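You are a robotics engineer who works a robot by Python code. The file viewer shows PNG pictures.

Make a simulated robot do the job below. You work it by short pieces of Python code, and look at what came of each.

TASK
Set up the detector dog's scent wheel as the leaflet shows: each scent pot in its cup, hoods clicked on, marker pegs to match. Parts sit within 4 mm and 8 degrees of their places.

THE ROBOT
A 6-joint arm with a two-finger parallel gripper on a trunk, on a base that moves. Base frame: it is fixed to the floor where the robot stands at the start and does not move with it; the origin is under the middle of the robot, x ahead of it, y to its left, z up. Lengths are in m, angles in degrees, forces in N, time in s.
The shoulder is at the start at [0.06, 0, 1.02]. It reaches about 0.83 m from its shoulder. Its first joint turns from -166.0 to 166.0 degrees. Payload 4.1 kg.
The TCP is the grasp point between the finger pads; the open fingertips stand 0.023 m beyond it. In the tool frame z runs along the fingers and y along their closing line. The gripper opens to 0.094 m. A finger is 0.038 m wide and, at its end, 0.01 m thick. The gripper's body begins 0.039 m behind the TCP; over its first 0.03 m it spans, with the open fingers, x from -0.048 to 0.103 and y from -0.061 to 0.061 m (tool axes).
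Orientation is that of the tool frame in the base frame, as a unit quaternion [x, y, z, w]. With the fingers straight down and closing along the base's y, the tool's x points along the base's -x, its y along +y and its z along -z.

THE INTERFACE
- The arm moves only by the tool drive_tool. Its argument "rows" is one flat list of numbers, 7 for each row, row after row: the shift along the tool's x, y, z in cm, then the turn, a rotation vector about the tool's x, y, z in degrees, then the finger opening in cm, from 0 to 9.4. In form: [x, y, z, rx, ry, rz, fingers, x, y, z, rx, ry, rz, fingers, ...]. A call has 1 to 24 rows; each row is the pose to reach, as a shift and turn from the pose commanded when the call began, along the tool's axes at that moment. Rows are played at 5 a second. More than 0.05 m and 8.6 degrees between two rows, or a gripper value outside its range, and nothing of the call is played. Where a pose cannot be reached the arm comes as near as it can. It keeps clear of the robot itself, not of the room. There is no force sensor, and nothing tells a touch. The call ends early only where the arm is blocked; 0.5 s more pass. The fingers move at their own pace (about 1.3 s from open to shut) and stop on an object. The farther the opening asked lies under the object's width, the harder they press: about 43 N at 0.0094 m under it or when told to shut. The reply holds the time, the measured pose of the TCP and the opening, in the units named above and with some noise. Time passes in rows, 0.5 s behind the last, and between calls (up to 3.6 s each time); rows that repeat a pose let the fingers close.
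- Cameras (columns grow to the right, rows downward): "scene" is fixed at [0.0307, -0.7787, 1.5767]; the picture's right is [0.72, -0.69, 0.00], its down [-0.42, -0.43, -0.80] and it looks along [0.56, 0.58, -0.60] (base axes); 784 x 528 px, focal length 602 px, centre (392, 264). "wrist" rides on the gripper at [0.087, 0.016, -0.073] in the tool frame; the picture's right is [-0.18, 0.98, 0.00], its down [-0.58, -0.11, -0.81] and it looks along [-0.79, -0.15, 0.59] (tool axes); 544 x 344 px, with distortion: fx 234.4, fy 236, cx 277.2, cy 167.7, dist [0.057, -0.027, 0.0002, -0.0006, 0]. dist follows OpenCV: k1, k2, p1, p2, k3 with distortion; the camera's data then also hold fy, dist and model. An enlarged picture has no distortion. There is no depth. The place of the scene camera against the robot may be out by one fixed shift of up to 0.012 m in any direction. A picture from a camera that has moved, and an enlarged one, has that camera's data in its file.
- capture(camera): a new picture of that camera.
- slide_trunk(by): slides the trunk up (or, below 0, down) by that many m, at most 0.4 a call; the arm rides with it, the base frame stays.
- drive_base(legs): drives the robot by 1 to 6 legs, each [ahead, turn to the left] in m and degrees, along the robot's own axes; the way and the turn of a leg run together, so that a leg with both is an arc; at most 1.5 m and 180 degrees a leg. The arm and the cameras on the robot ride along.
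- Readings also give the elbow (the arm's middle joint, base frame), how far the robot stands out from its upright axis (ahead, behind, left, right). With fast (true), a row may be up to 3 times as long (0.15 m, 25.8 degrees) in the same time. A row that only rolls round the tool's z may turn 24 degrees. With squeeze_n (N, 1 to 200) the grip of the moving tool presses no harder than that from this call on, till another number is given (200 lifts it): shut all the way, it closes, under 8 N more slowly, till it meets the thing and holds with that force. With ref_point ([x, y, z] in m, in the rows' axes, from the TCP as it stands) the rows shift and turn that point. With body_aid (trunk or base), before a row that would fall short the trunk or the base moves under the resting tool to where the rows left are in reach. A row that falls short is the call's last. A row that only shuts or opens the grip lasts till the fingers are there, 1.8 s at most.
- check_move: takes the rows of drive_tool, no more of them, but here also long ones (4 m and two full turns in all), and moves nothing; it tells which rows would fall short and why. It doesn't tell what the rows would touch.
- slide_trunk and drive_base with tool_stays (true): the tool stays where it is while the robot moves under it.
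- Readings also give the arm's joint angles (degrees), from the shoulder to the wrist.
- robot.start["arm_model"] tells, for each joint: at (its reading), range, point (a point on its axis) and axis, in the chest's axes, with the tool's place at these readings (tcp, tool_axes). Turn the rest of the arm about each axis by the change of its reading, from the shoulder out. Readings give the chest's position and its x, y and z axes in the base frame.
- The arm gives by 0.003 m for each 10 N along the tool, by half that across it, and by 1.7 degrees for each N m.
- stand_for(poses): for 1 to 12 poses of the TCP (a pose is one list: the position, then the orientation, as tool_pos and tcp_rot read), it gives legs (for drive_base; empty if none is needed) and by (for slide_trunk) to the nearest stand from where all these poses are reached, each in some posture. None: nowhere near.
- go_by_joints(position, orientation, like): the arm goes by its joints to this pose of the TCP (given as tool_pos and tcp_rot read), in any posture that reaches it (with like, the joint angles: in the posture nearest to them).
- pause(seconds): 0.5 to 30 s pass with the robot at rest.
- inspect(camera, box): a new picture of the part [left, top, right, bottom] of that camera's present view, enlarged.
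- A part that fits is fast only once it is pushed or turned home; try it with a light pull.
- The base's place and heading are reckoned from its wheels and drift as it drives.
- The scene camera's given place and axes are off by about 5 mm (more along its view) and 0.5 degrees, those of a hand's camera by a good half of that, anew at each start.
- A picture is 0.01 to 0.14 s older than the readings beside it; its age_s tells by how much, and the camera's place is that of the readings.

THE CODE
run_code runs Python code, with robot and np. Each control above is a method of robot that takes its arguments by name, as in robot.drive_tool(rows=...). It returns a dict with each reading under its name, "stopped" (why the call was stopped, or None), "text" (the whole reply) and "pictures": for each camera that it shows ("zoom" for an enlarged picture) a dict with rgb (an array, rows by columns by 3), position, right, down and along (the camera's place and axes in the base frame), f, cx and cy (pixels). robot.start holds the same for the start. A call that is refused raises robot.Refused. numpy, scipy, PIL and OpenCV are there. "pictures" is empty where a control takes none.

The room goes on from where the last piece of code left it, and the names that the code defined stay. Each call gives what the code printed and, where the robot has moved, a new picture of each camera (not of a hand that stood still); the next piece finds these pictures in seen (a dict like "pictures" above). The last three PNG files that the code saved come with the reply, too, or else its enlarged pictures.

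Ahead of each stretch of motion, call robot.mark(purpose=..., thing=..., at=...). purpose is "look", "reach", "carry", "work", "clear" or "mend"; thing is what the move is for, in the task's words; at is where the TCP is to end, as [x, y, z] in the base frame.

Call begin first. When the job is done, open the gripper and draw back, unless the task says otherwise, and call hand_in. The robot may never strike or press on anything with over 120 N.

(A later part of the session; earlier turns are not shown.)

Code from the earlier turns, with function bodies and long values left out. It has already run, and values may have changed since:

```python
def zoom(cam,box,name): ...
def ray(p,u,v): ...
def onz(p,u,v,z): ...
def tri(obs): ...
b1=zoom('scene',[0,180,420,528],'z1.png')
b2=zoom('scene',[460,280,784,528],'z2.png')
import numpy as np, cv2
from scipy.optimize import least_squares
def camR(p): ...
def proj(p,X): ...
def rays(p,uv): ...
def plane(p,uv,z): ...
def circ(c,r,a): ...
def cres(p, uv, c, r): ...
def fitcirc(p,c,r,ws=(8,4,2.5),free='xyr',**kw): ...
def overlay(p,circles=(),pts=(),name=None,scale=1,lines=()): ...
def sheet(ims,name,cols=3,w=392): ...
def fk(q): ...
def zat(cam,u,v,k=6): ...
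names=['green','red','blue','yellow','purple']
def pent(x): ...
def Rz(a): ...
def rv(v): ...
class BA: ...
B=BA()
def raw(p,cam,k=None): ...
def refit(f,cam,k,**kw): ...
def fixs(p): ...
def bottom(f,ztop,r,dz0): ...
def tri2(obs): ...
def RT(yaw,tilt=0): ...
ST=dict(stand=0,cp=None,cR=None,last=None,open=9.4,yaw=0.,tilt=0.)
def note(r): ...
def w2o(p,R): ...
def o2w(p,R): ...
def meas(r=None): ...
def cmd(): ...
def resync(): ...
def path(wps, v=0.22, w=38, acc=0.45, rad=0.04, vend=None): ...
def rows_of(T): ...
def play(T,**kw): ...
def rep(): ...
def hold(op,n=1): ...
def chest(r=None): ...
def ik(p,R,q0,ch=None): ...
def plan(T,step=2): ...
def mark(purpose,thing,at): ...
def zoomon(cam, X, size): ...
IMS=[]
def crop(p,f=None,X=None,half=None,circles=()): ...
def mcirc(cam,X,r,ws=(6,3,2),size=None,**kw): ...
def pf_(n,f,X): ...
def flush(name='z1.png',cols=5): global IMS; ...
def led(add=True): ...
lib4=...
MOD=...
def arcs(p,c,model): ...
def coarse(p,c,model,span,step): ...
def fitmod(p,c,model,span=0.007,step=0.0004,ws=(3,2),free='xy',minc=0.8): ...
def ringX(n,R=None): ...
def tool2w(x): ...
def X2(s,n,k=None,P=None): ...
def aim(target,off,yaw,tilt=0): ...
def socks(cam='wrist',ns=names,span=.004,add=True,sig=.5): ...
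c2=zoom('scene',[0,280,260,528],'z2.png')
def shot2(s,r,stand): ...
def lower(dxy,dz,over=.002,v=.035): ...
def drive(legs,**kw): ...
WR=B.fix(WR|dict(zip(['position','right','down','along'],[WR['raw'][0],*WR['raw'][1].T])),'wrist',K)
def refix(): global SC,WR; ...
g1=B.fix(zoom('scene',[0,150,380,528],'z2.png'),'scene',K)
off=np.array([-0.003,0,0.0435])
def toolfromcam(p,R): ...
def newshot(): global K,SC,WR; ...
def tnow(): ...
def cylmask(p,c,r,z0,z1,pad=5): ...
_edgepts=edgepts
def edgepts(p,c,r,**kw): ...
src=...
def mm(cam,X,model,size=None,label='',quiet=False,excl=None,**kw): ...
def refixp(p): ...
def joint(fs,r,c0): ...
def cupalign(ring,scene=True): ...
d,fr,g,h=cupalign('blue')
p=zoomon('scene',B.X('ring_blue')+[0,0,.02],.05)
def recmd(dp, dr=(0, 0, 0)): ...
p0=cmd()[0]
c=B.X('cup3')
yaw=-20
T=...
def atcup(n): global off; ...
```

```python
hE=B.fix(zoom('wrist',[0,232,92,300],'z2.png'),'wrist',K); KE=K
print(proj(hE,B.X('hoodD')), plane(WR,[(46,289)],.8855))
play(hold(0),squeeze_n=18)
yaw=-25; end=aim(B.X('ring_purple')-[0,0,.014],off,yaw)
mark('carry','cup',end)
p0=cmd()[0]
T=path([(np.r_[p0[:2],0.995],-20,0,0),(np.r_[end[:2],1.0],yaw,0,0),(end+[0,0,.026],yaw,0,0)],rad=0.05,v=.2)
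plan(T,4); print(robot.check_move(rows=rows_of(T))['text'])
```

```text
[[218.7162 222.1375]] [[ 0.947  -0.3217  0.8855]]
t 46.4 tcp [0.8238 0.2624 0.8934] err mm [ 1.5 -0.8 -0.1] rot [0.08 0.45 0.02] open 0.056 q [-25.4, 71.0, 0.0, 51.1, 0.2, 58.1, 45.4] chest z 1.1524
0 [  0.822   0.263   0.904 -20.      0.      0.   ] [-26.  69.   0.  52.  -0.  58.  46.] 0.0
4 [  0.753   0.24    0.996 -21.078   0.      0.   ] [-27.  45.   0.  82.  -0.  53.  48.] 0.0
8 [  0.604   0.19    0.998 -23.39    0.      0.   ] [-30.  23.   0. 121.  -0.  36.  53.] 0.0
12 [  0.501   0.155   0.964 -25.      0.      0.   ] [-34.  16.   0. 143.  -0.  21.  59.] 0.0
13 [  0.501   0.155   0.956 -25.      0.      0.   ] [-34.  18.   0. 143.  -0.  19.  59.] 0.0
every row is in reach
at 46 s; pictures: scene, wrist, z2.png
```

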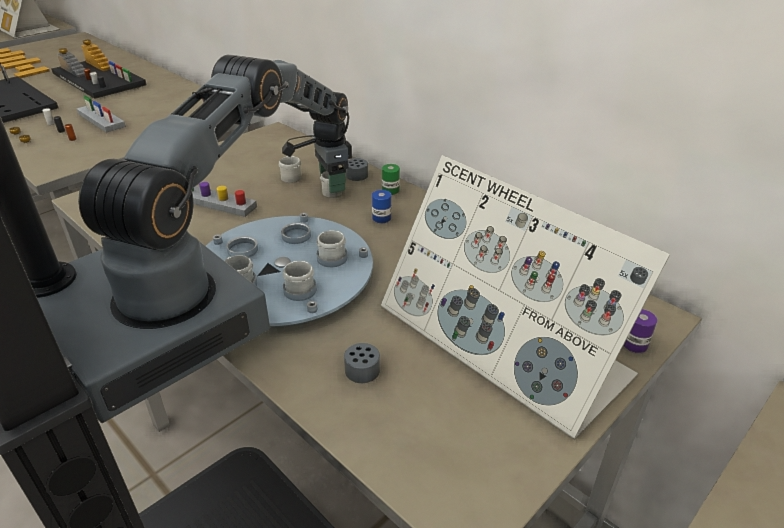

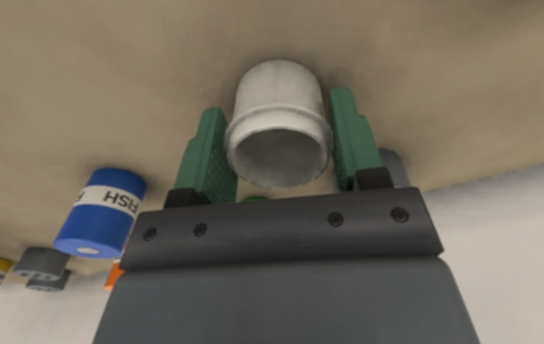

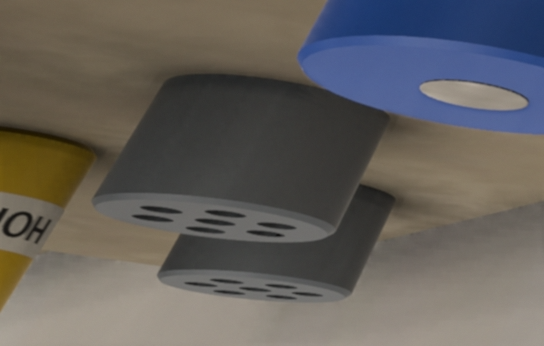

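```python
X=plane(hE,(255,289),.8855)[0]; print('hoodE',X,'check D',plane(hE,(216,223),.8855)); B.lm('hoodE',X,'z_hood'); B.see(hE,'hoodE',(255,289),2)
play(T)
d,fr,g,h=cupalign('purple')
```

```text
hoodE [ 0.9487 -0.3342  0.8855] check D [[ 0.8928 -0.2168  0.8855]]
t 49.7 tcp [0.5008 0.154  0.958 ] err mm [ 0.3 -0.7  2. ] rot [ 0.07  0.34 -0.02] open 0.056 q [-33.7, 17.4, 0.0, 142.8, 0.9, 20.0, 57.9] chest z 1.1524
shot 16 tcp [0.5007 0.1533 0.9567] err mm [ 0.2 -1.4  0.7] rot [ 0.15  0.36 -0.04]
rim wrist [0.4993 0.154  0.9621] d mm [-0.1  0.1  0. ] scale 1.0 rms 0.41 85 90
foot wrist [0.4997 0.1539 0.9121] d mm [ 0.3 -0.1  0. ] scale 1.0 rms 0.6 30 30
ring wrist [0.4997 0.1543 0.8994] d mm [ 0.1 -0.8  0. ] scale 1.0 rms 0.69 57 75
wrist says move [ -0.    0.4 -12.7]
foot scene [0.5014 0.1565 0.9121] d mm [1.7 2.6 0. ] scale 1.0 rms 0.35 40 41
scene says move [ -1.8  -1.4 -12.7]
at 50 s; pictures: scene, wrist, z1.png
```

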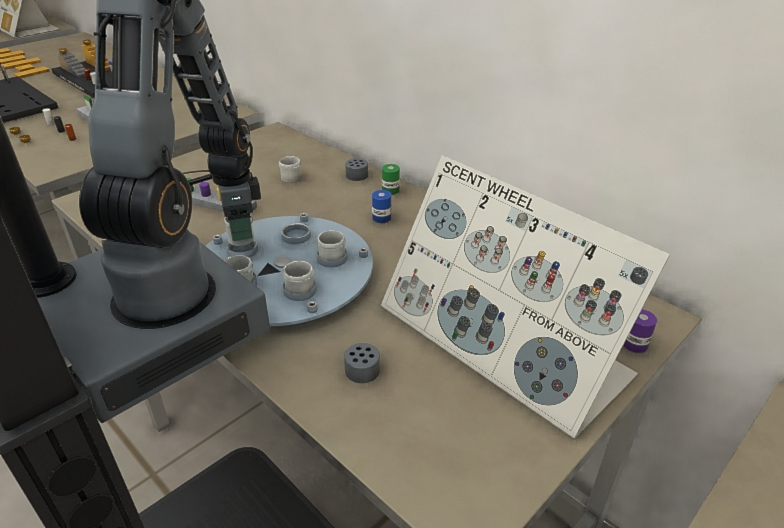

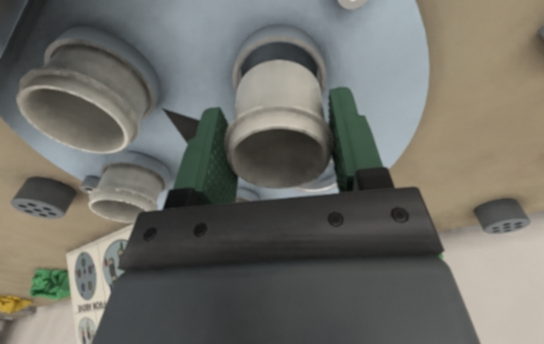

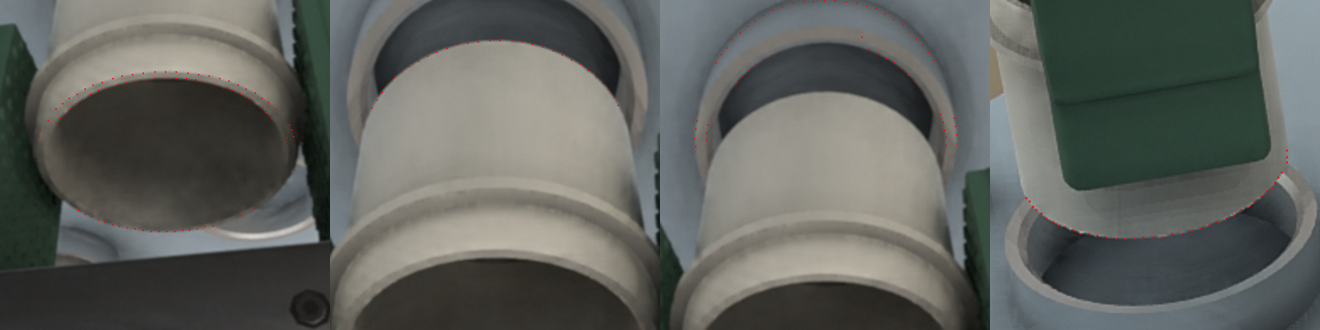

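```python
MOD['ring']=[(0,.0279,-80,80),(0,.0304,-80,80),(-.014,.0304,-55,55),(-.0019,.0260,-70,70)]
d,fr,g,h=cupalign('purple')
```

```text
shot 17 tcp [0.5007 0.1533 0.9567] err mm [ 0.2 -1.4  0.7] rot [ 0.15  0.36 -0.04]
rim wrist [0.4993 0.154  0.9621] d mm [-0.1  0.1  0. ] scale 1.0 rms 0.43 86 91
foot wrist [0.4997 0.1539 0.9121] d mm [ 0.3 -0.1  0. ] scale 1.0 rms 0.59 30 30
ring wrist [0.4986 0.1551 0.8994] d mm [-0.9 -0.1  0. ] scale 1.0 rms 0.49 117 120
wrist says move [ -1.1   1.2 -12.7]
foot scene [0.5014 0.1565 0.9121] d mm [1.7 2.6 0. ] scale 1.0 rms 0.35 40 41
scene says move [ -1.8  -1.4 -12.7]
at 50 s; pictures: z1.png
```

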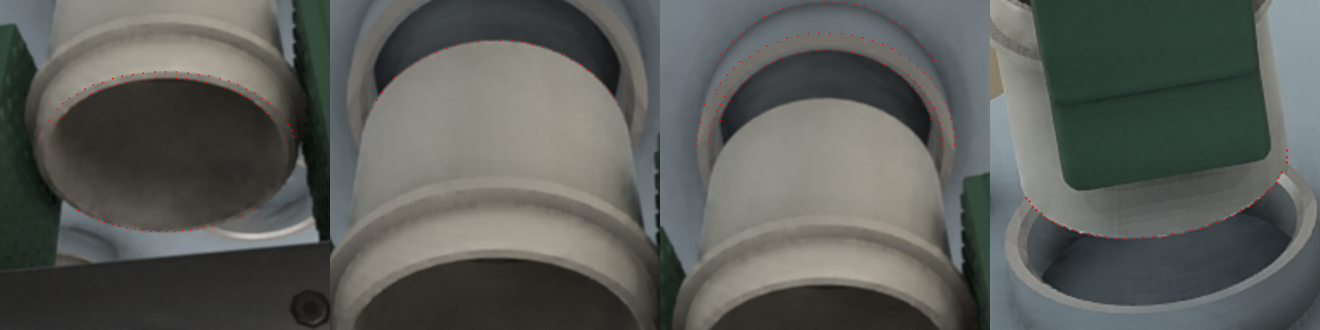

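```python
def agree(dw,gw,ds,hs):
    # both estimates slide along their view rays with the unknown height error e
    a=gw['c']-gw['p']['position']; a=a/a[2]; b=hs['c']-hs['p']['position']; b=b/b[2]
    e=((dw-ds)[:2]@(a-b)[:2])/((a-b)[:2]@(a-b)[:2]+0.5)
    w_,s_=dw-a*e,ds-b*e; print('e mm',round(e*1e3,1),'wrist',(w_*1e3).round(1),'scene',(s_*1e3).round(1)); return (w_+s_)/2
d=agree(d,g,B.X('ring_purple')-h['c'],h)
lower(d,d[2]-.014,over=.0015)
newshot()
f=mm('wrist',B.X('ring_purple')+[0,0,.036],'cupheld',free='xy',label='rim',span=.004,size=.05); flush()
p=zoomon('scene',B.X('ring_purple')+[0,0,.02],.05); overlay(p,name='z2.png')
```

```text
e mm 1.2 wrist [ -0.3   0.6 -13.9] scene [ -0.9   0.3 -13.9]
t 51.0 tcp [0.4974 0.155  0.9294] err mm [-2.5 -0.2  2.7] rot [ 0.07  0.34 -0.02] open 0.056 q [-33.9, 23.6, 0.0, 142.1, 1.2, 14.5, 57.9] chest z 1.1525
shot 18 tcp [0.5001 0.1548 0.9291] err mm [ 0.2 -0.4  2.4] rot [ 0.19  0.33 -0.04]
rim wrist [0.4981 0.156  0.9354] d mm [-1.5  0.8  0. ] scale 1.0 rms 0.68 76 87
at 51 s; pictures: scene, wrist, z1.png, z2.png
```

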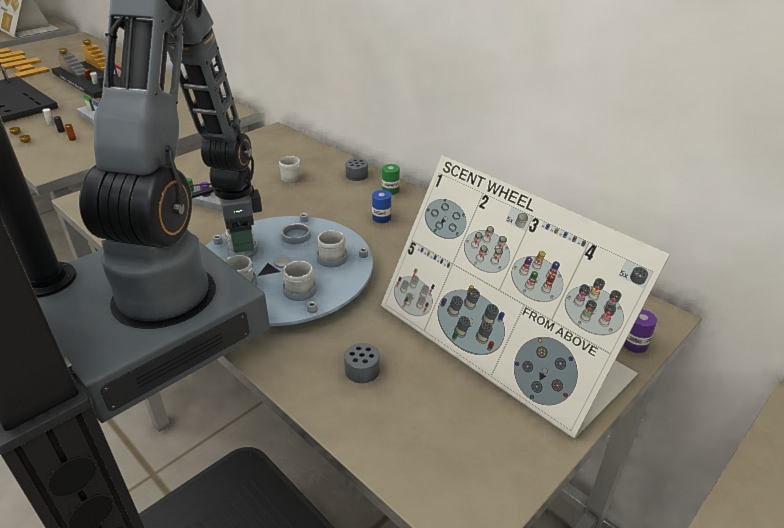

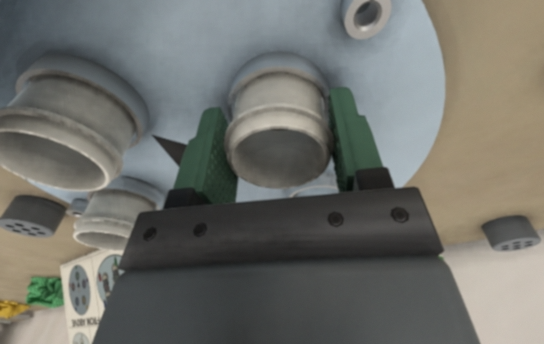

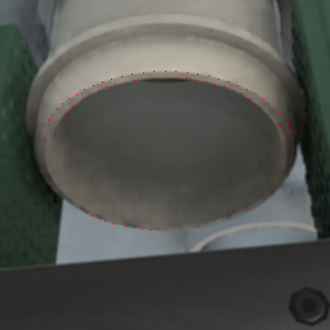

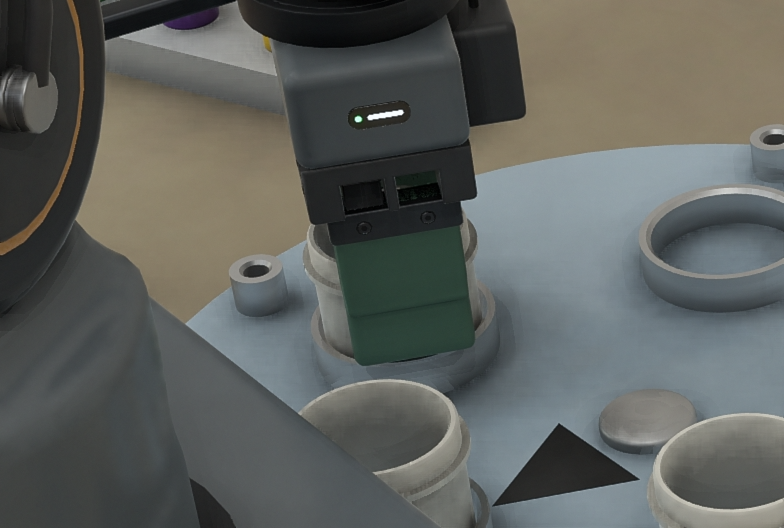

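```python
p0=cmd()[0]
c=B.X('cup4'); yaw=15; tl=12
play(hold(7.6)) if not mark('clear','cup',p0+[0,0,.06]) else play(hold(7.6))
mark('reach','cup',np.r_[c[:2],0.8935])
T=path([(np.r_[p0[:2],1.0],-25,0,7.8),(np.r_[c[:2]-[.005,.002],0.99],yaw,tl,7.8),(np.r_[c[:2],0.8935],yaw,tl,7.6)],rad=0.04,vend=(.08,.04))
plan(T,4); t=robot.check_move(rows=rows_of(T))['text']; print(t)
assert t.startswith('every')
play(T)
f=atcup('cup4')
```

```text
t 52.2 tcp [0.5003 0.1557 0.9279] err mm [0.4 0.5 1.2] rot [ 0.07  0.34 -0.02] open 0.0755 q [-34.0, 23.9, 0.0, 142.1, 1.2, 14.3, 57.8] chest z 1.1523
0 [  0.5     0.155   0.937 -25.      0.      7.628] [-34.  22.   0. 142.   0.  16.  59.] 0.0
4 [  0.581   0.222   0.997 -13.802   3.359   7.8  ] [-37.  22.   0. 123.  -5.  33.  55.] 0.0
8 [0.711 0.329 0.993 4.292 8.788 7.8  ] [-39.  44.   0.  85.  -7.  44.  39.] 0.0
12 [ 0.791  0.394  0.932 15.    12.     7.679] [-39.  69.   0.  50.  -6.  51.  27.] 0.0
15 [ 0.793  0.394  0.894 15.    12.     7.6  ] [-38.  74.   0.  46.  -6.  49.  27.] 0.0
every row is in reach
t 55.9 tcp [0.7927 0.3943 0.894 ] err mm [-0.1 -0.   0.5] rot [ 0.01  0.43 -0.05] open 0.0769 q [-38.3, 74.1, 0.0, 45.6, -5.8, 49.7, 26.8] chest z 1.1524
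shot 19 tcp [0.7933 0.3953 0.8939] err mm [0.5 0.9 0.4] rot [ 0.05  0.46 -0.12]
cup4 wrist [0.7911 0.3962 0.8999] d mm [-1.8  1.8  0. ] scale 1.0 rms 0.56 62 69
rim in tool [ 0.0007  0.0015 -0.0063]
off [0.0107 0.     0.0427]
at 56 s; pictures: scene, wrist, z1.png
```

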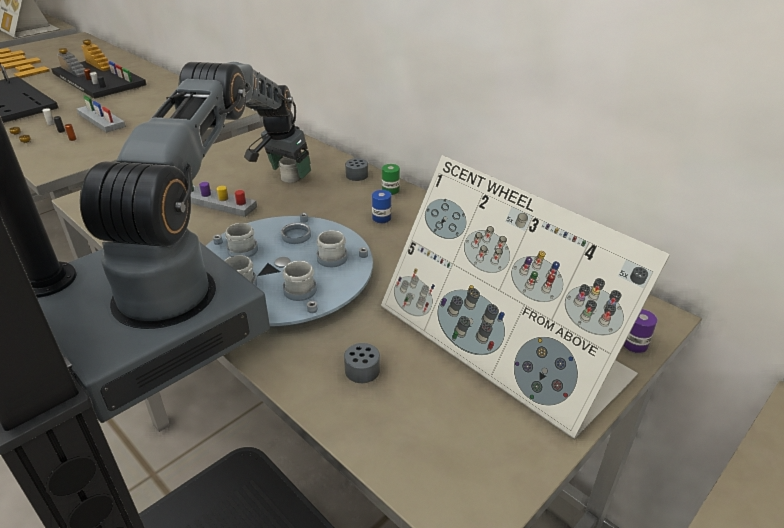

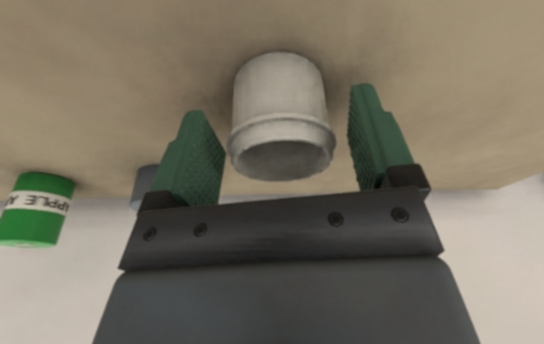

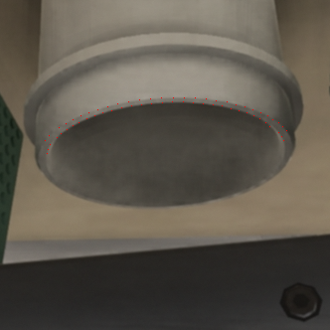

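```python
play(hold(0),squeeze_n=18)
yaw=-55; end=aim(B.X('ring_yellow')-[0,0,.014],off,yaw,tl)
mark('carry','cup',end)
p0=cmd()[0]
T=path([(np.r_[p0[:2],0.995],10,tl,0),(np.r_[end[:2],1.0],yaw,tl,0),(end+[0,0,.026],yaw,tl,0)],rad=0.05,v=.2)
plan(T,3); t=robot.check_move(rows=rows_of(T))['text']; print(t)
assert t.startswith('every')
play(T)
d,fr,g,h=cupalign('yellow')
d=agree(d,g,B.X('ring_yellow')-h['c'],h)
```

```text
t 57.6 tcp [0.794  0.3943 0.8933] err mm [ 1.2 -0.  -0.2] rot [ 0.01  0.43 -0.05] open 0.0561 q [-38.2, 74.3, 0.0, 45.4, -5.8, 49.8, 26.7] chest z 1.1524
0 [ 0.793  0.394  0.904 14.471 12.     0.   ] [-39.  73.   0.  47.  -6.  50.  28.] 0.0
3 [ 0.774  0.366  0.994  3.422 12.     0.   ] [-38.  56.   0.  63.  -9.  52.  40.] 0.0
6 [  0.712   0.272   0.997 -19.022  12.      0.   ] [-35.  39.   0.  94. -15.  41.  65.] 0.0
9 [  0.649   0.178   0.999 -41.466  12.      0.   ] [-30.  26.   0. 116. -20.  35.  88.] 0.0
12 [  0.611   0.121   0.963 -55.     12.      0.   ] [-26.  25.   0. 128. -26.  28. 104.] 0.0
13 [  0.611   0.121   0.955 -55.     12.      0.   ] [-26.  27.   0. 127. -27.  27. 105.] 0.0
every row is in reach
t 60.8 tcp [0.6109 0.1198 0.9559] err mm [ 0.  -1.2  0.5] rot [-0.07  0.24 -0.1 ] open 0.0561 q [-25.3, 26.7, 0.0, 127.3, -26.6, 26.8, 104.3] chest z 1.1524
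shot 20 tcp [0.6098 0.1207 0.9543] err mm [-1.1 -0.3 -1.1] rot [ 0.03  0.3  -0.06]
rim wrist [0.6096 0.1218 0.9603] d mm [ 1.  -0.3  0. ] scale 1.0 rms 0.48 69 82
foot wrist [0.61   0.1202 0.9103] d mm [ 0.4 -1.5  0. ] scale 1.0 rms 0.44 29 30
ring wrist [0.6077 0.1228 0.8994] d mm [-2.2  0.5  0. ] scale 1.0 rms 0.62 118 132
wrist says move [ -2.2   2.6 -10.9]
foot scene [0.6129 0.1222 0.9103] d mm [2.9 2.  0. ] scale 1.0 rms 0.45 42 42
scene says move [ -3.    0.1 -10.9]
e mm 1.0 wrist [ -1.8   1.6 -11.9] scene [ -2.1   1.5 -11.9]
at 61 s; pictures: scene, wrist, z1.png
```

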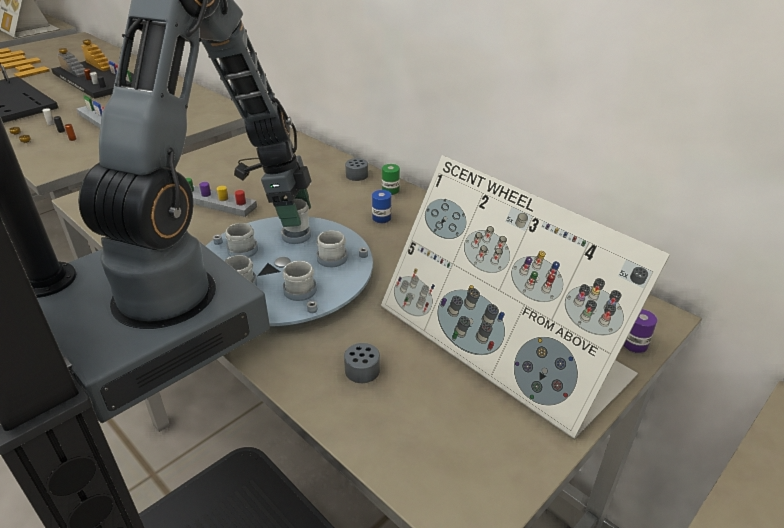

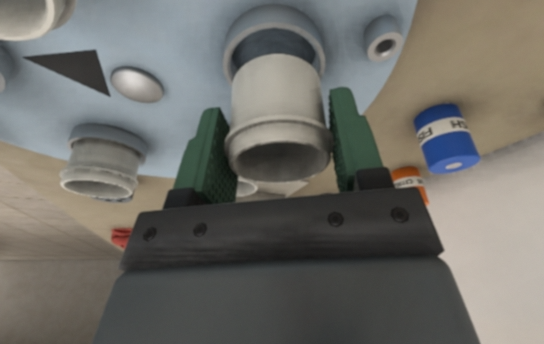

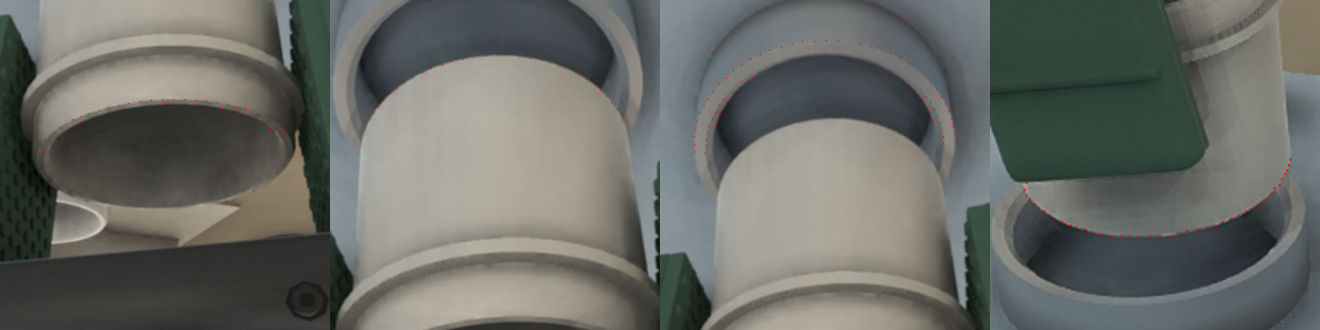

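```python
socks(ns=['yellow']); f=mm('wrist',B.X('blue'),'dot',label='blue',free='xys',span=.006); 
if f['n']>70: B.seef(f,'blue',.7)
B.solve(); B.show('blue','z_pot','stand1','wheel')
lower(d,d[2]-.014,over=.0015)
newshot()
f=mm('wrist',B.X('ring_yellow')+[0,0,.036],'cupheld',free='xy',label='rim',span=.004,size=.05); flush()
p=zoomon('scene',B.X('ring_yellow')+[0,0,.02],.05); overlay(p,name='z2.png')
```

```text
yellow wrist [0.6568 0.161  0.8994] d mm [-3.   0.5  0. ] scale 0.9849 rms 0.14 89 89
blue wrist [0.8216 0.0921 0.9135] d mm [-4.9  1.5  0. ] scale 0.9794 rms 0.19 89 89
rms 0.21 bad []
blue [0.8267 0.0907] +- [0.0011 0.001 ]
z_pot [0.9133] +- [0.0007]
stand1 [-0.0018  0.0005  0.0015] +- [0.0009 0.001  0.0024]
wheel [0.5323 0.0629 0.1608 3.167  0.8992] +- [0.0007 0.0006 0.0003 0.0015 0.0006]
t 62.1 tcp [0.611  0.1224 0.9302] err mm [ 0.5 -0.1  2.2] rot [ 0.18  0.25 -0.01] open 0.0561 q [-25.6, 31.0, 0.0, 126.9, -30.8, 23.3, 109.1] chest z 1.1524
shot 21 tcp [0.611  0.1223 0.9293] err mm [ 0.5 -0.3  1.3] rot [ 0.13  0.21 -0.09]
rim wrist [0.611  0.1229 0.9352] d mm [0.9 0.4 0. ] scale 1.0 rms 0.47 72 80
at 62 s; pictures: scene, wrist, z1.png, z2.png
```

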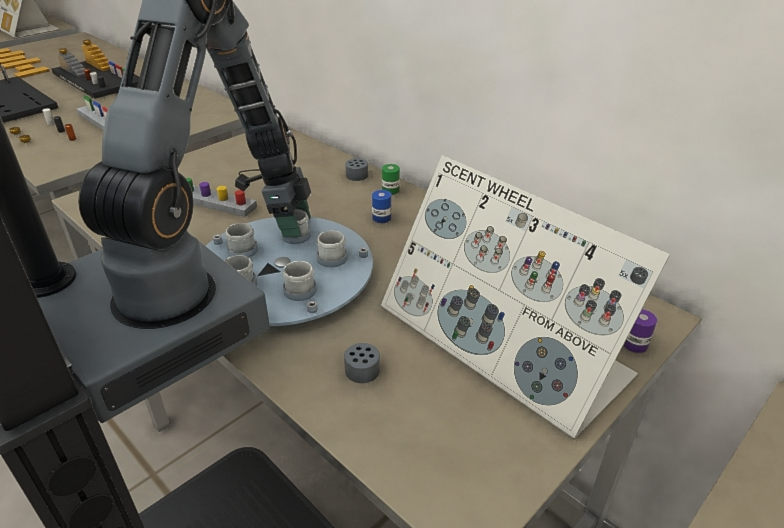

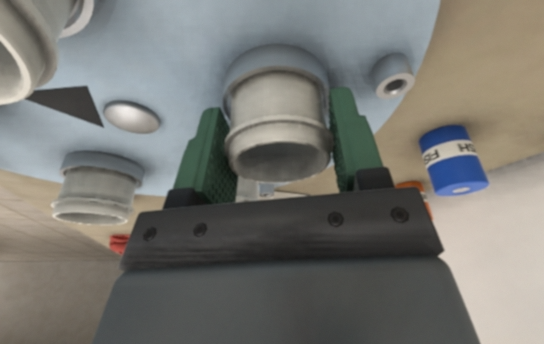

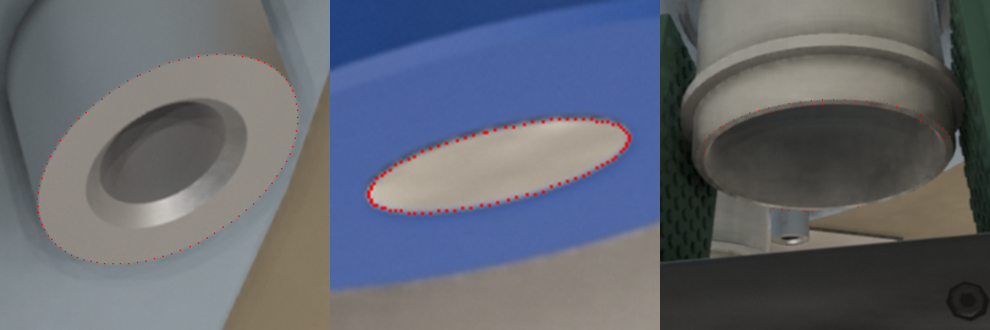

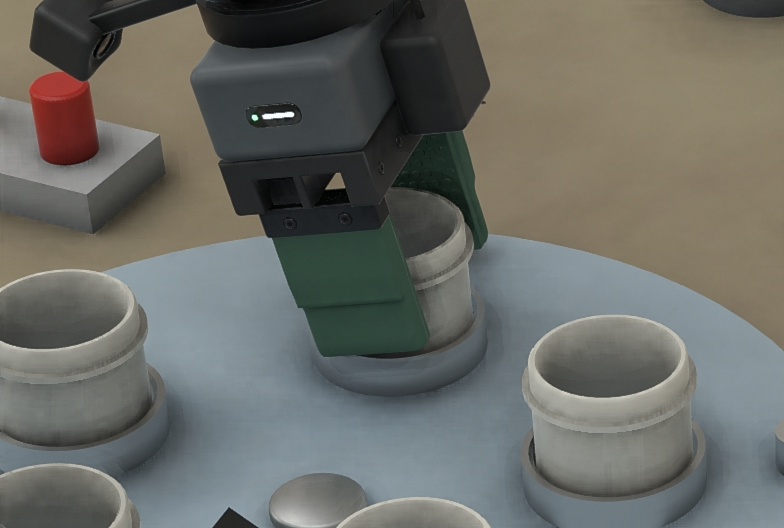

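```python
p0=cmd()[0]
mark('clear','cup',p0+[0,0,.06]); play(hold(7.6))
c=B.X('blue'); yaw=-20; tl=0; zg=c[2]+.0095
mark('reach','blue scent pot',np.r_[c[:2],zg])
T=path([(np.r_[p0[:2],1.0],-55,12,7.6),(np.r_[c[:2],1.0],yaw,tl,7.0),(np.r_[c[:2],zg],yaw,tl,6.6)],rad=0.04,vend=(.08,.03))
play(T)
newshot()
f=mm('wrist',B.X('blue'),'dot',label='dot',free='xys',span=.005)
for dz,r,a0,a1 in [(0,.0207,100,260),(-.0635,.0207,-60,60),(-.001,.0217,-70,70)]:
    g=mm('wrist',f['c']+[0,0,dz],[(0,r,a0,a1)],label='edge',free='s',span=0,ws=(6,3,2)); 
for n in names:
    mm('scene',B.X('ring_'+n)+[0,0,.036],'cup',label=n,span=.003)
flush()
```

```text
t 63.1 tcp [0.6108 0.122  0.9289] err mm [ 0.3 -0.5  0.9] rot [ 0.07  0.05 -0.  ] open 0.076 q [-25.7, 31.2, 0.0, 127.0, -31.1, 23.0, 109.6] chest z 1.1523
t 65.9 tcp [0.8274 0.09   0.9234] err mm [ 0.8 -0.6  0.6] rot [ 0.13  0.09 -0.2 ] open 0.0667 q [-9.2, 57.0, 0.0, 73.6, 0.2, 49.5, 29.2] chest z 1.1524
shot 22 tcp [0.827  0.091  0.9228] err mm [ 0.4  0.3 -0. ] rot [ 0.15  0.23 -0.25]
dot wrist [0.8282 0.091  0.9133] d mm [1.5 0.4 0. ] scale 0.9932 rms 0.29 89 89
edge wrist [0.8282 0.091  0.9133] d mm [0. 0. 0.] scale 1.0047 rms 0.41 36 37
edge wrist [0.8282 0.091  0.8498] d mm [0. 0. 0.] scale 1.039 rms 0.63 27 30
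edge wrist [0.8282 0.091  0.9123] d mm [0. 0. 0.] scale 1.0232 rms 0.41 35 35
green scene [0.4345 0.0609 0.9352] d mm [0.3 0.5 0. ] scale 1.0 rms 0.41 56 56
red scene [ 0.5045 -0.0313  0.9352] d mm [ 0.1 -0.2  0. ] scale 1.0 rms 0.53 77 79
blue scene [0.6133 0.0073 0.9352] d mm [ 0.2 -0.   0. ] scale 1.0 rms 0.48 78 79
yellow scene [0.6102 0.1223 0.9352] d mm [ 0.1 -0.2  0. ] scale 1.0 rms 0.46 78 79
purple scene [0.4993 0.1552 0.9352] d mm [-0.3 -0.1  0. ] scale 1.0 rms 0.48 78 79
at 66 s; pictures: scene, wrist, z1.png
```

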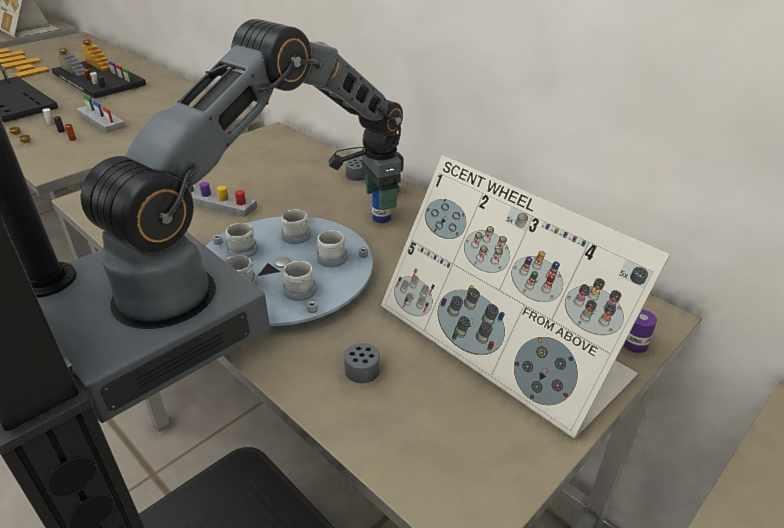

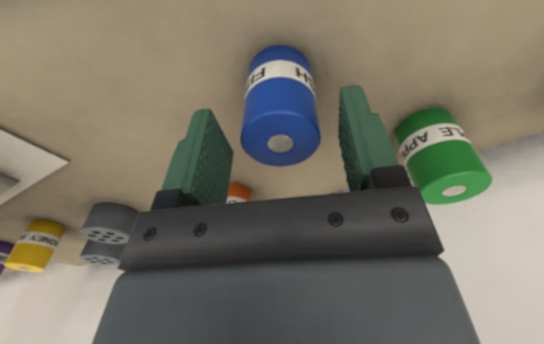

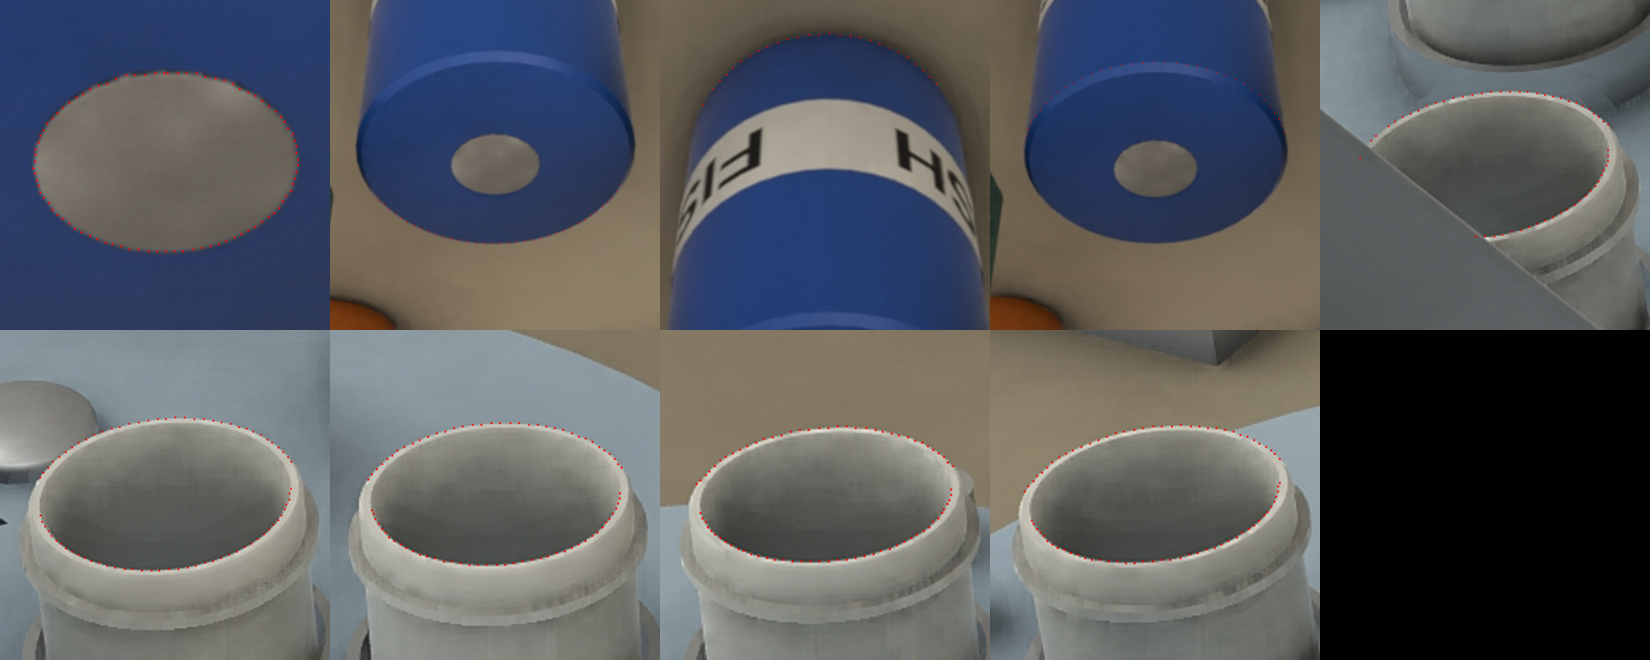

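```python
B.seef(f,'blue',1)
HP=.0635
def setoff(f,h):
    global off,topoff
    tp,tR=tnow(); off=tR.T@(f['c']-[0,0,h]-tp); topoff=tR.T@(f['c']-tp); print('top in tool',topoff); off[1]=0; topoff[1]=0
setoff(f,HP)
g=mm('wrist',B.X('green'),'dot',label='green',free='xys',span=.006); B.seef(g,'green',.7)
B.solve(); B.show('green','z_pot'); flush()
play(hold(0),squeeze_n=18)
def cupX(n): return B.X('ring_'+n)+[0,0,.036]
end=aim(cupX('blue')-[0,0,.047],off,yaw,tl)
mark('carry','blue scent pot',end)
p0=cmd()[0]
T=path([(np.r_[p0[:2],1.045],yaw,tl,0),(np.r_[end[:2],1.05],yaw,tl,0),(end+[0,0,.057],yaw,tl,0)],rad=0.05,v=.2)
play(T)
MOD['cuptop']=[(0,.0234,-80,80),(0,.0250,-80,80)]
def potalign(n,scene=True,span=.005):
    newshot(); Xt=tool2w(topoff)[0]
    f=mm('wrist',Xt,'dot',free='xy',label='dot',span=.004)
    g=mm('wrist',f['c']-[0,0,HP-.0012],[(0,.022,-60,60)],free='xy',label='foot',span=.003)
    fr=mm('wrist',cupX(n),'cuptop',label='cup',span=span,excl=(g['c'],.0228,g['c'][2],g['c'][2]+.062))
    d=fr['c']-g['c']; print('wrist says move',(d*1000).round(1))
    if scene:
        h=mm('scene',g['c']+np.r_[(cupX(n)-fr['c'])[:2],0],[(0,.022,-85,85)],free='xy',label='foot',span=.004)
        if h:
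            print('scene says move',((cupX(n)-h['c'])*1000).round(1)); d2=agree(d,g,cupX(n)-h['c'],h); flush(); return d2,d
    flush(); return d,d
d,dw=potalign('blue')
```

```text
top in tool [-0.0011  0.0004  0.0095]
green wrist [0.9339 0.1708 0.9133] d mm [ 1.5 -0.   0. ] scale 0.9922 rms 0.19 89 89
rms 0.2 bad []
green [0.9324 0.1708] +- [0.0014 0.0012]
z_pot [0.9133] +- [0.0007]
t 67.8 tcp [0.8271 0.0905 0.9232] err mm [ 0.8 -0.3  0.4] rot [ 0.02  0.11 -0.15] open 0.0427 q [-9.3, 57.1, 0.0, 73.5, 0.2, 49.5, 29.3] chest z 1.1524
t 70.6 tcp [0.6119 0.0067 1.0185] err mm [ 0.2 -1.2  0.4] rot [ 0.02  0.11 -0.15] open 0.0427 q [-1.1, 14.2, 0.0, 129.7, 0.2, 36.3, 21.0] chest z 1.1524
shot 23 tcp [0.6125 0.007  1.0178] err mm [ 0.8 -0.8 -0.4] rot [ 0.13  0.17 -0.17]
dot wrist [0.6136 0.0067 1.0083] d mm [ 0.1 -0.   0. ] scale 1.0 rms 0.51 89 89
foot wrist [0.6136 0.0068 0.946 ] d mm [-0.   0.1  0. ] scale 1.0 rms 0.2 30 30
cup wrist [0.6142 0.0073 0.9352] d mm [ 1.2 -0.1  0. ] scale 1.0 rms 0.44 75 76
wrist says move [  0.6   0.5 -10.8]
foot scene [0.6125 0.0076 0.946 ] d mm [0.1 0.7 0. ] scale 1.0 rms 0.54 38 42
scene says move [  0.5  -0.2 -10.8]
e mm 0.4 wrist [  0.9   0.4 -11.2] scene [  0.9   0.2 -11.2]
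at 71 s; pictures: scene, wrist, z1.png
```

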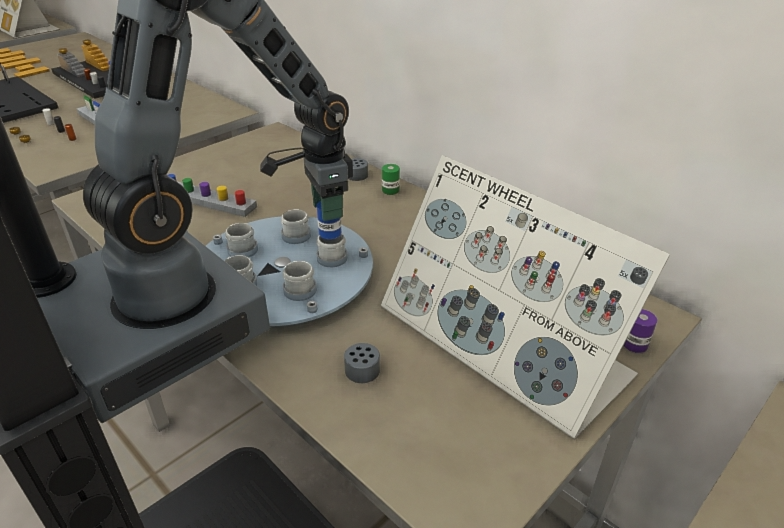

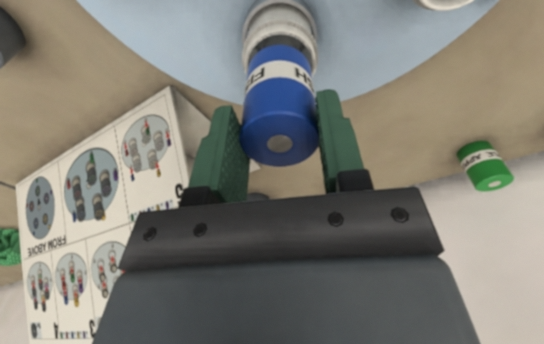

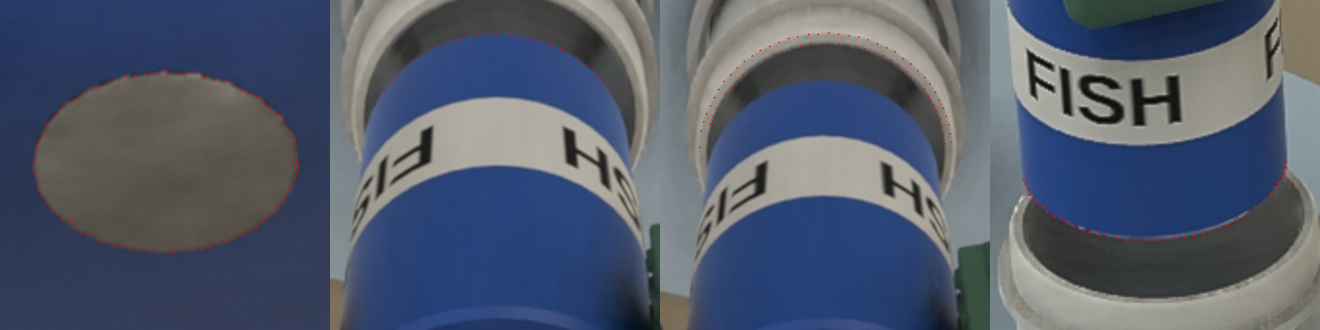

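```python
lower(d,d[2]+.0012-.047,over=.001,v=.06)
newshot()
Xt=tool2w(topoff)[0]; f=mm('wrist',Xt,'dot',free='xys',label='dot',span=.004); flush()
p=zoomon('scene',cupX('blue'),.05); overlay(p,name='z2.png')
```

```text
t 72.1 tcp [0.6122 0.007  0.9629] err mm [-0.4 -1.2  2.8] rot [ 0.11 -0.02 -0.15] open 0.0427 q [-1.2, 23.5, 0.0, 130.0, 0.3, 26.6, 21.0] chest z 1.1525
shot 24 tcp [0.6124 0.0081 0.9634] err mm [-0.2 -0.1  3.3] rot [ 0.16  0.15 -0.08]
dot wrist [0.6136 0.0077 0.9539] d mm [ 0.2 -0.   0. ] scale 0.9944 rms 0.35 88 89
at 72 s; pictures: scene, wrist, z1.png, z2.png
```

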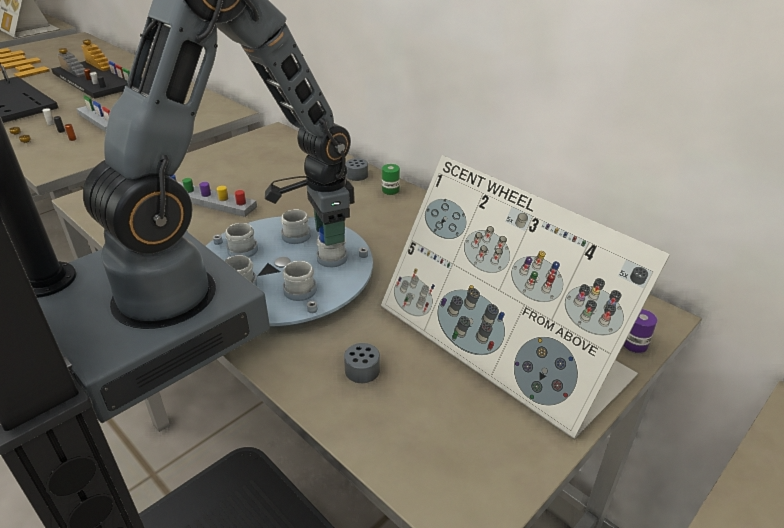

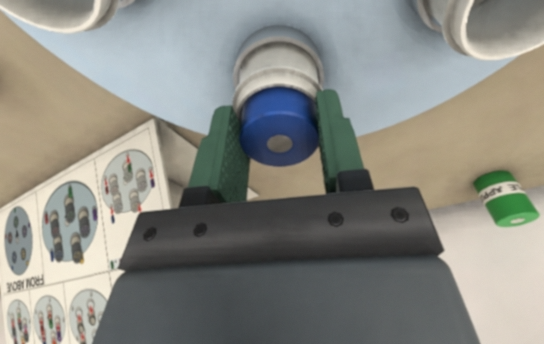

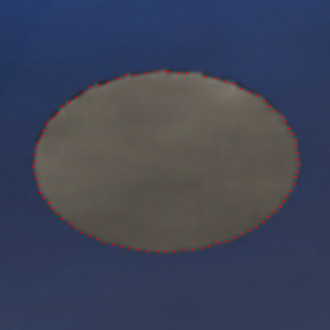

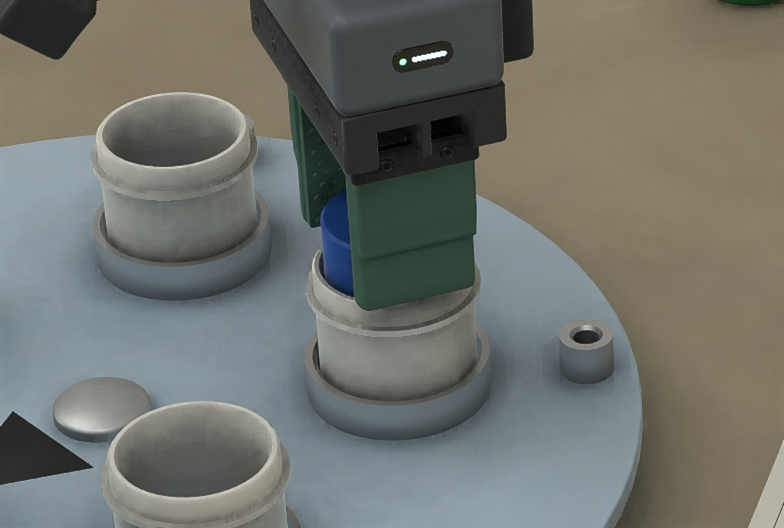

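```python
c2f=fixs(c2); print('left front leg foot',plane(c2f,[(340,322),(361,309),(331,312)],0))
print('corners',plane(fixs(b1),[(80,33)],.85),plane(fixs(b2),[(607,84)],.85),plane(fixs(b1),[(615,527)],.85),plane(fixs(b2),[(232,527)],.85))
g1=refixp(g1); sh=B.standT(1)
# base corner seen at both stands
pa=fixs(c2); pb=dict(g1); pb['position']=pb['position']-[.2140,-.001,0]
print('base screw',tri2([(pa,(374,482)),(pb,(345,428))]))
h1=B.fix(zoom('scene',[0,380,330,528],'z1.png'),'scene',K)
h2=B.fix(zoom('scene',[520,360,720,528],'z2.png'),'scene',K)
print('column',plane(g1,[(133,352)],1.0),plane(g1,[(140,381)],.918),plane(g1,[(374,248)],.918))
```

```text
left front leg foot [[ 0.3505  0.6418  0.    ]
 [ 0.3852  0.6424 -0.    ]
 [ 0.3494  0.6689  0.    ]]
corners [[0.3058 0.6942 0.85  ]] [[ 1.0104 -0.5735  0.85  ]] [[ 0.3297 -0.4829  0.85  ]] [[ 0.4411 -0.5905  0.85  ]]
base screw (array([0.2317, 0.2341, 0.1797]), [0.0014, 0.0014])
column [[ 0.1038 -0.1558  1.    ]] [[ 0.1057 -0.1101  0.918 ]] [[ 0.3842 -0.1075  0.918 ]]
at 72 s; pictures: z1.png, z2.png
```

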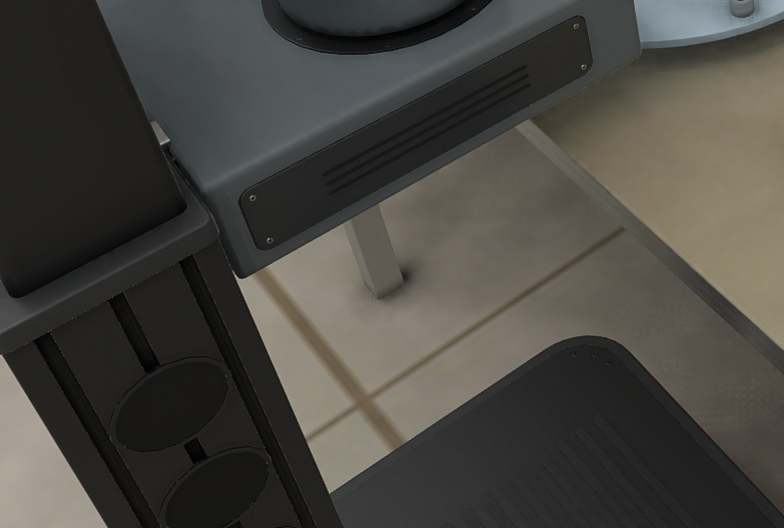

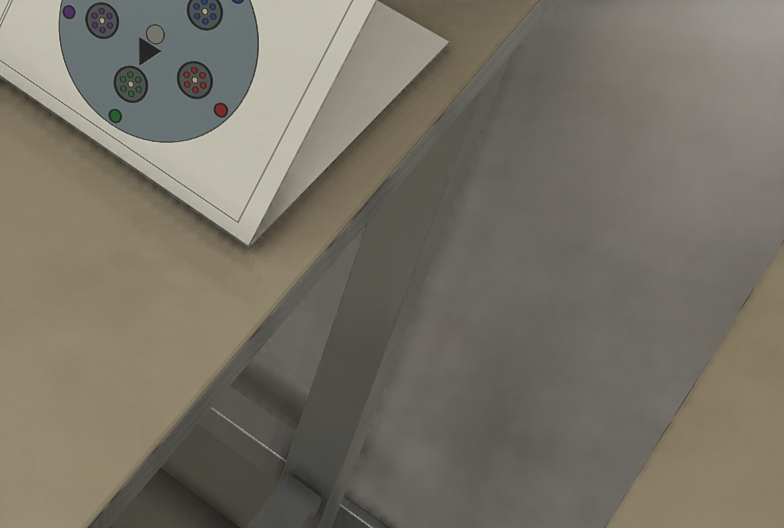

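```python
p0=cmd()[0]
mark('clear','blue scent pot',p0+[0,0,.05]); play(hold(6.6))
c=B.X('red'); yaw=25; tl=0; zg=c[2]+.0095
mark('reach','red scent pot',np.r_[c[:2],zg])
T=path([(np.r_[p0[:2],1.015],-20,0,6.6),([.55,.23,1.015],None,0,6.6),(np.r_[c[:2],1.0],yaw,tl,6.6),(np.r_[c[:2],zg],yaw,tl,6.6)],rad=[.03,.1,.04],vend=(.08,.03))
plan(T,4); t=robot.check_move(rows=rows_of(T))['text']; print(t)
assert t.startswith('every')
play(T)
newshot()
f=mm('wrist',B.X('red'),'dot',label='dot',free='xys',span=.006); setoff(f,HP)
mm('scene',cupX('blue')+[0,0,.0185],'dot',label='blue in cup',span=.003)
flush()
```

```text
t 73.1 tcp [0.6128 0.0074 0.9614] err mm [ 0.2 -0.8  1.3] rot [ 0.13  0.09 -0.15] open 0.0658 q [-1.2, 23.7, 0.0, 130.1, 0.4, 26.3, 21.0] chest z 1.1523
0 [  0.613   0.008   0.97  -20.      0.      6.6  ] [ -2.  22.   0. 130.   0.  28.  22.] 0.0
4 [ 0.581  0.12   1.015 -8.661  0.     6.6  ] [-21.  14.   0. 132.   0.  35.  30.] 0.0
8 [0.511 0.269 1.011 7.94  0.    6.6  ] [-49.  18.   0. 126.   0.  36.  41.] 0.0
12 [ 0.403  0.391  0.991 23.982  0.     6.6  ] [-72.  28.   0. 114.  -0.  38.  48.] 0.0
16 [ 0.396  0.398  0.923 25.     0.     6.6  ] [-73.  38.   0. 112.  -0.  29.  48.] 0.0
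every row is in reach
t 76.9 tcp [0.3953 0.3988 0.9257] err mm [-0.3  0.3  2.9] rot [0.09 0.14 0.09] open 0.0658 q [-72.8, 37.6, 0.0, 113.0, 0.5, 29.3, 47.4] chest z 1.1524
shot 25 tcp [0.3956 0.399  0.9263] err mm [-0.1  0.6  3.5] rot [ 0.22  0.13 -0.06]
dot wrist [0.3972 0.3989 0.9133] d mm [1.6 0.4 0. ] scale 1.0102 rms 0.3 87 89
top in tool [-0.0015 -0.0009  0.013 ]
blue in cup scene [0.6134 0.0074 0.9537] d mm [ 0.3 -0.   0. ] scale 1.0 rms 0.13 89 89
at 77 s; pictures: scene, wrist, z1.png
```

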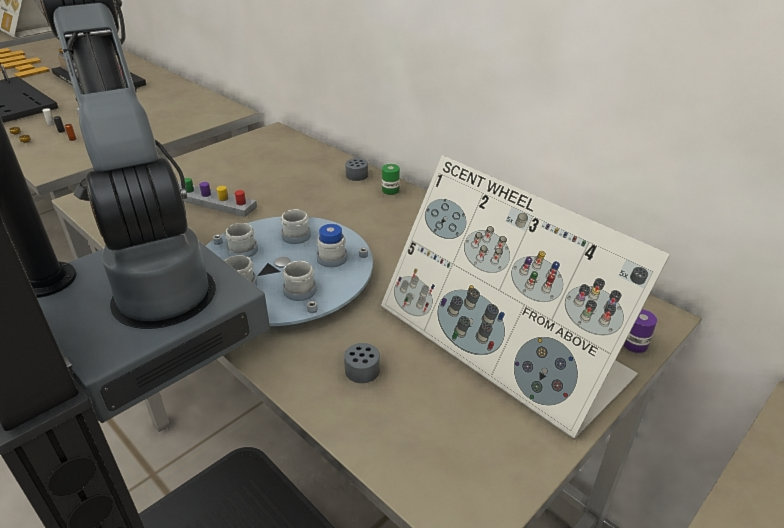

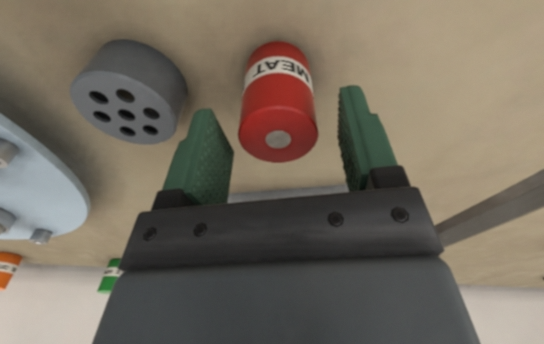

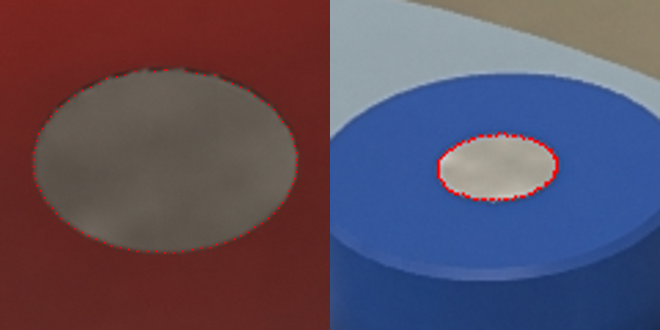

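```python
newshot()
f=mm('wrist',B.X('red'),'dot',label='dot',free='xys',span=.006)
g=mm('wrist',B.X('hoodA'),'hole',label='hoodA',free='xys',span=.004); B.seef(g,'hoodA',.7); B.seef(f,'red',.7); B.solve(); B.show('hoodA','z_hood','shot%d'%K)
flush()
ez=tnow()[0][2]-zg; print(ez)
x=hold(0); 
if ez>.0015: x[:,2]-=ez-.0005
play(x,squeeze_n=18)
newshot(); f=mm('wrist',B.X('red'),'dot',label='dot',free='xys',span=.006); setoff(f,HP); flush()
```

```text
shot 26 tcp [0.3956 0.399  0.9263] err mm [-0.1  0.6  3.5] rot [ 0.22  0.13 -0.06]
dot wrist [0.3972 0.3989 0.9133] d mm [1.6 0.4 0. ] scale 1.0103 rms 0.3 87 89
hoodA wrist [0.4281 0.3066 0.8852] d mm [ 1.4 -0.1  0. ] scale 1.0487 rms 0.21 89 89
rms 0.2 bad []
hoodA [0.4268 0.3066] +- [0.0009 0.001 ]
z_hood [0.8853] +- [0.0006]
shot26 [-0.0004  0.     -0.0004 -0.0001 -0.      0.0001] +- [0.0007 0.0007 0.0007 0.0019 0.002  0.0019]
0.0030799186580353632
t 78.1 tcp [0.3956 0.3987 0.9214] err mm [0.4 0.6 1.2] rot [0.09 0.14 0.13] open 0.0458 q [-72.7, 38.1, 0.0, 112.8, 0.4, 29.0, 47.3] chest z 1.1524
shot 27 tcp [0.3958 0.4    0.9224] err mm [0.5 1.9 2.2] rot [0.26 0.19 0.04]
dot wrist [0.395  0.3999 0.9134] d mm [-0.8  1.5  0. ] scale 0.9958 rms 0.33 88 89
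top in tool [0.0007 0.0001 0.0091]
at 78 s; pictures: scene, wrist, z1.png
```

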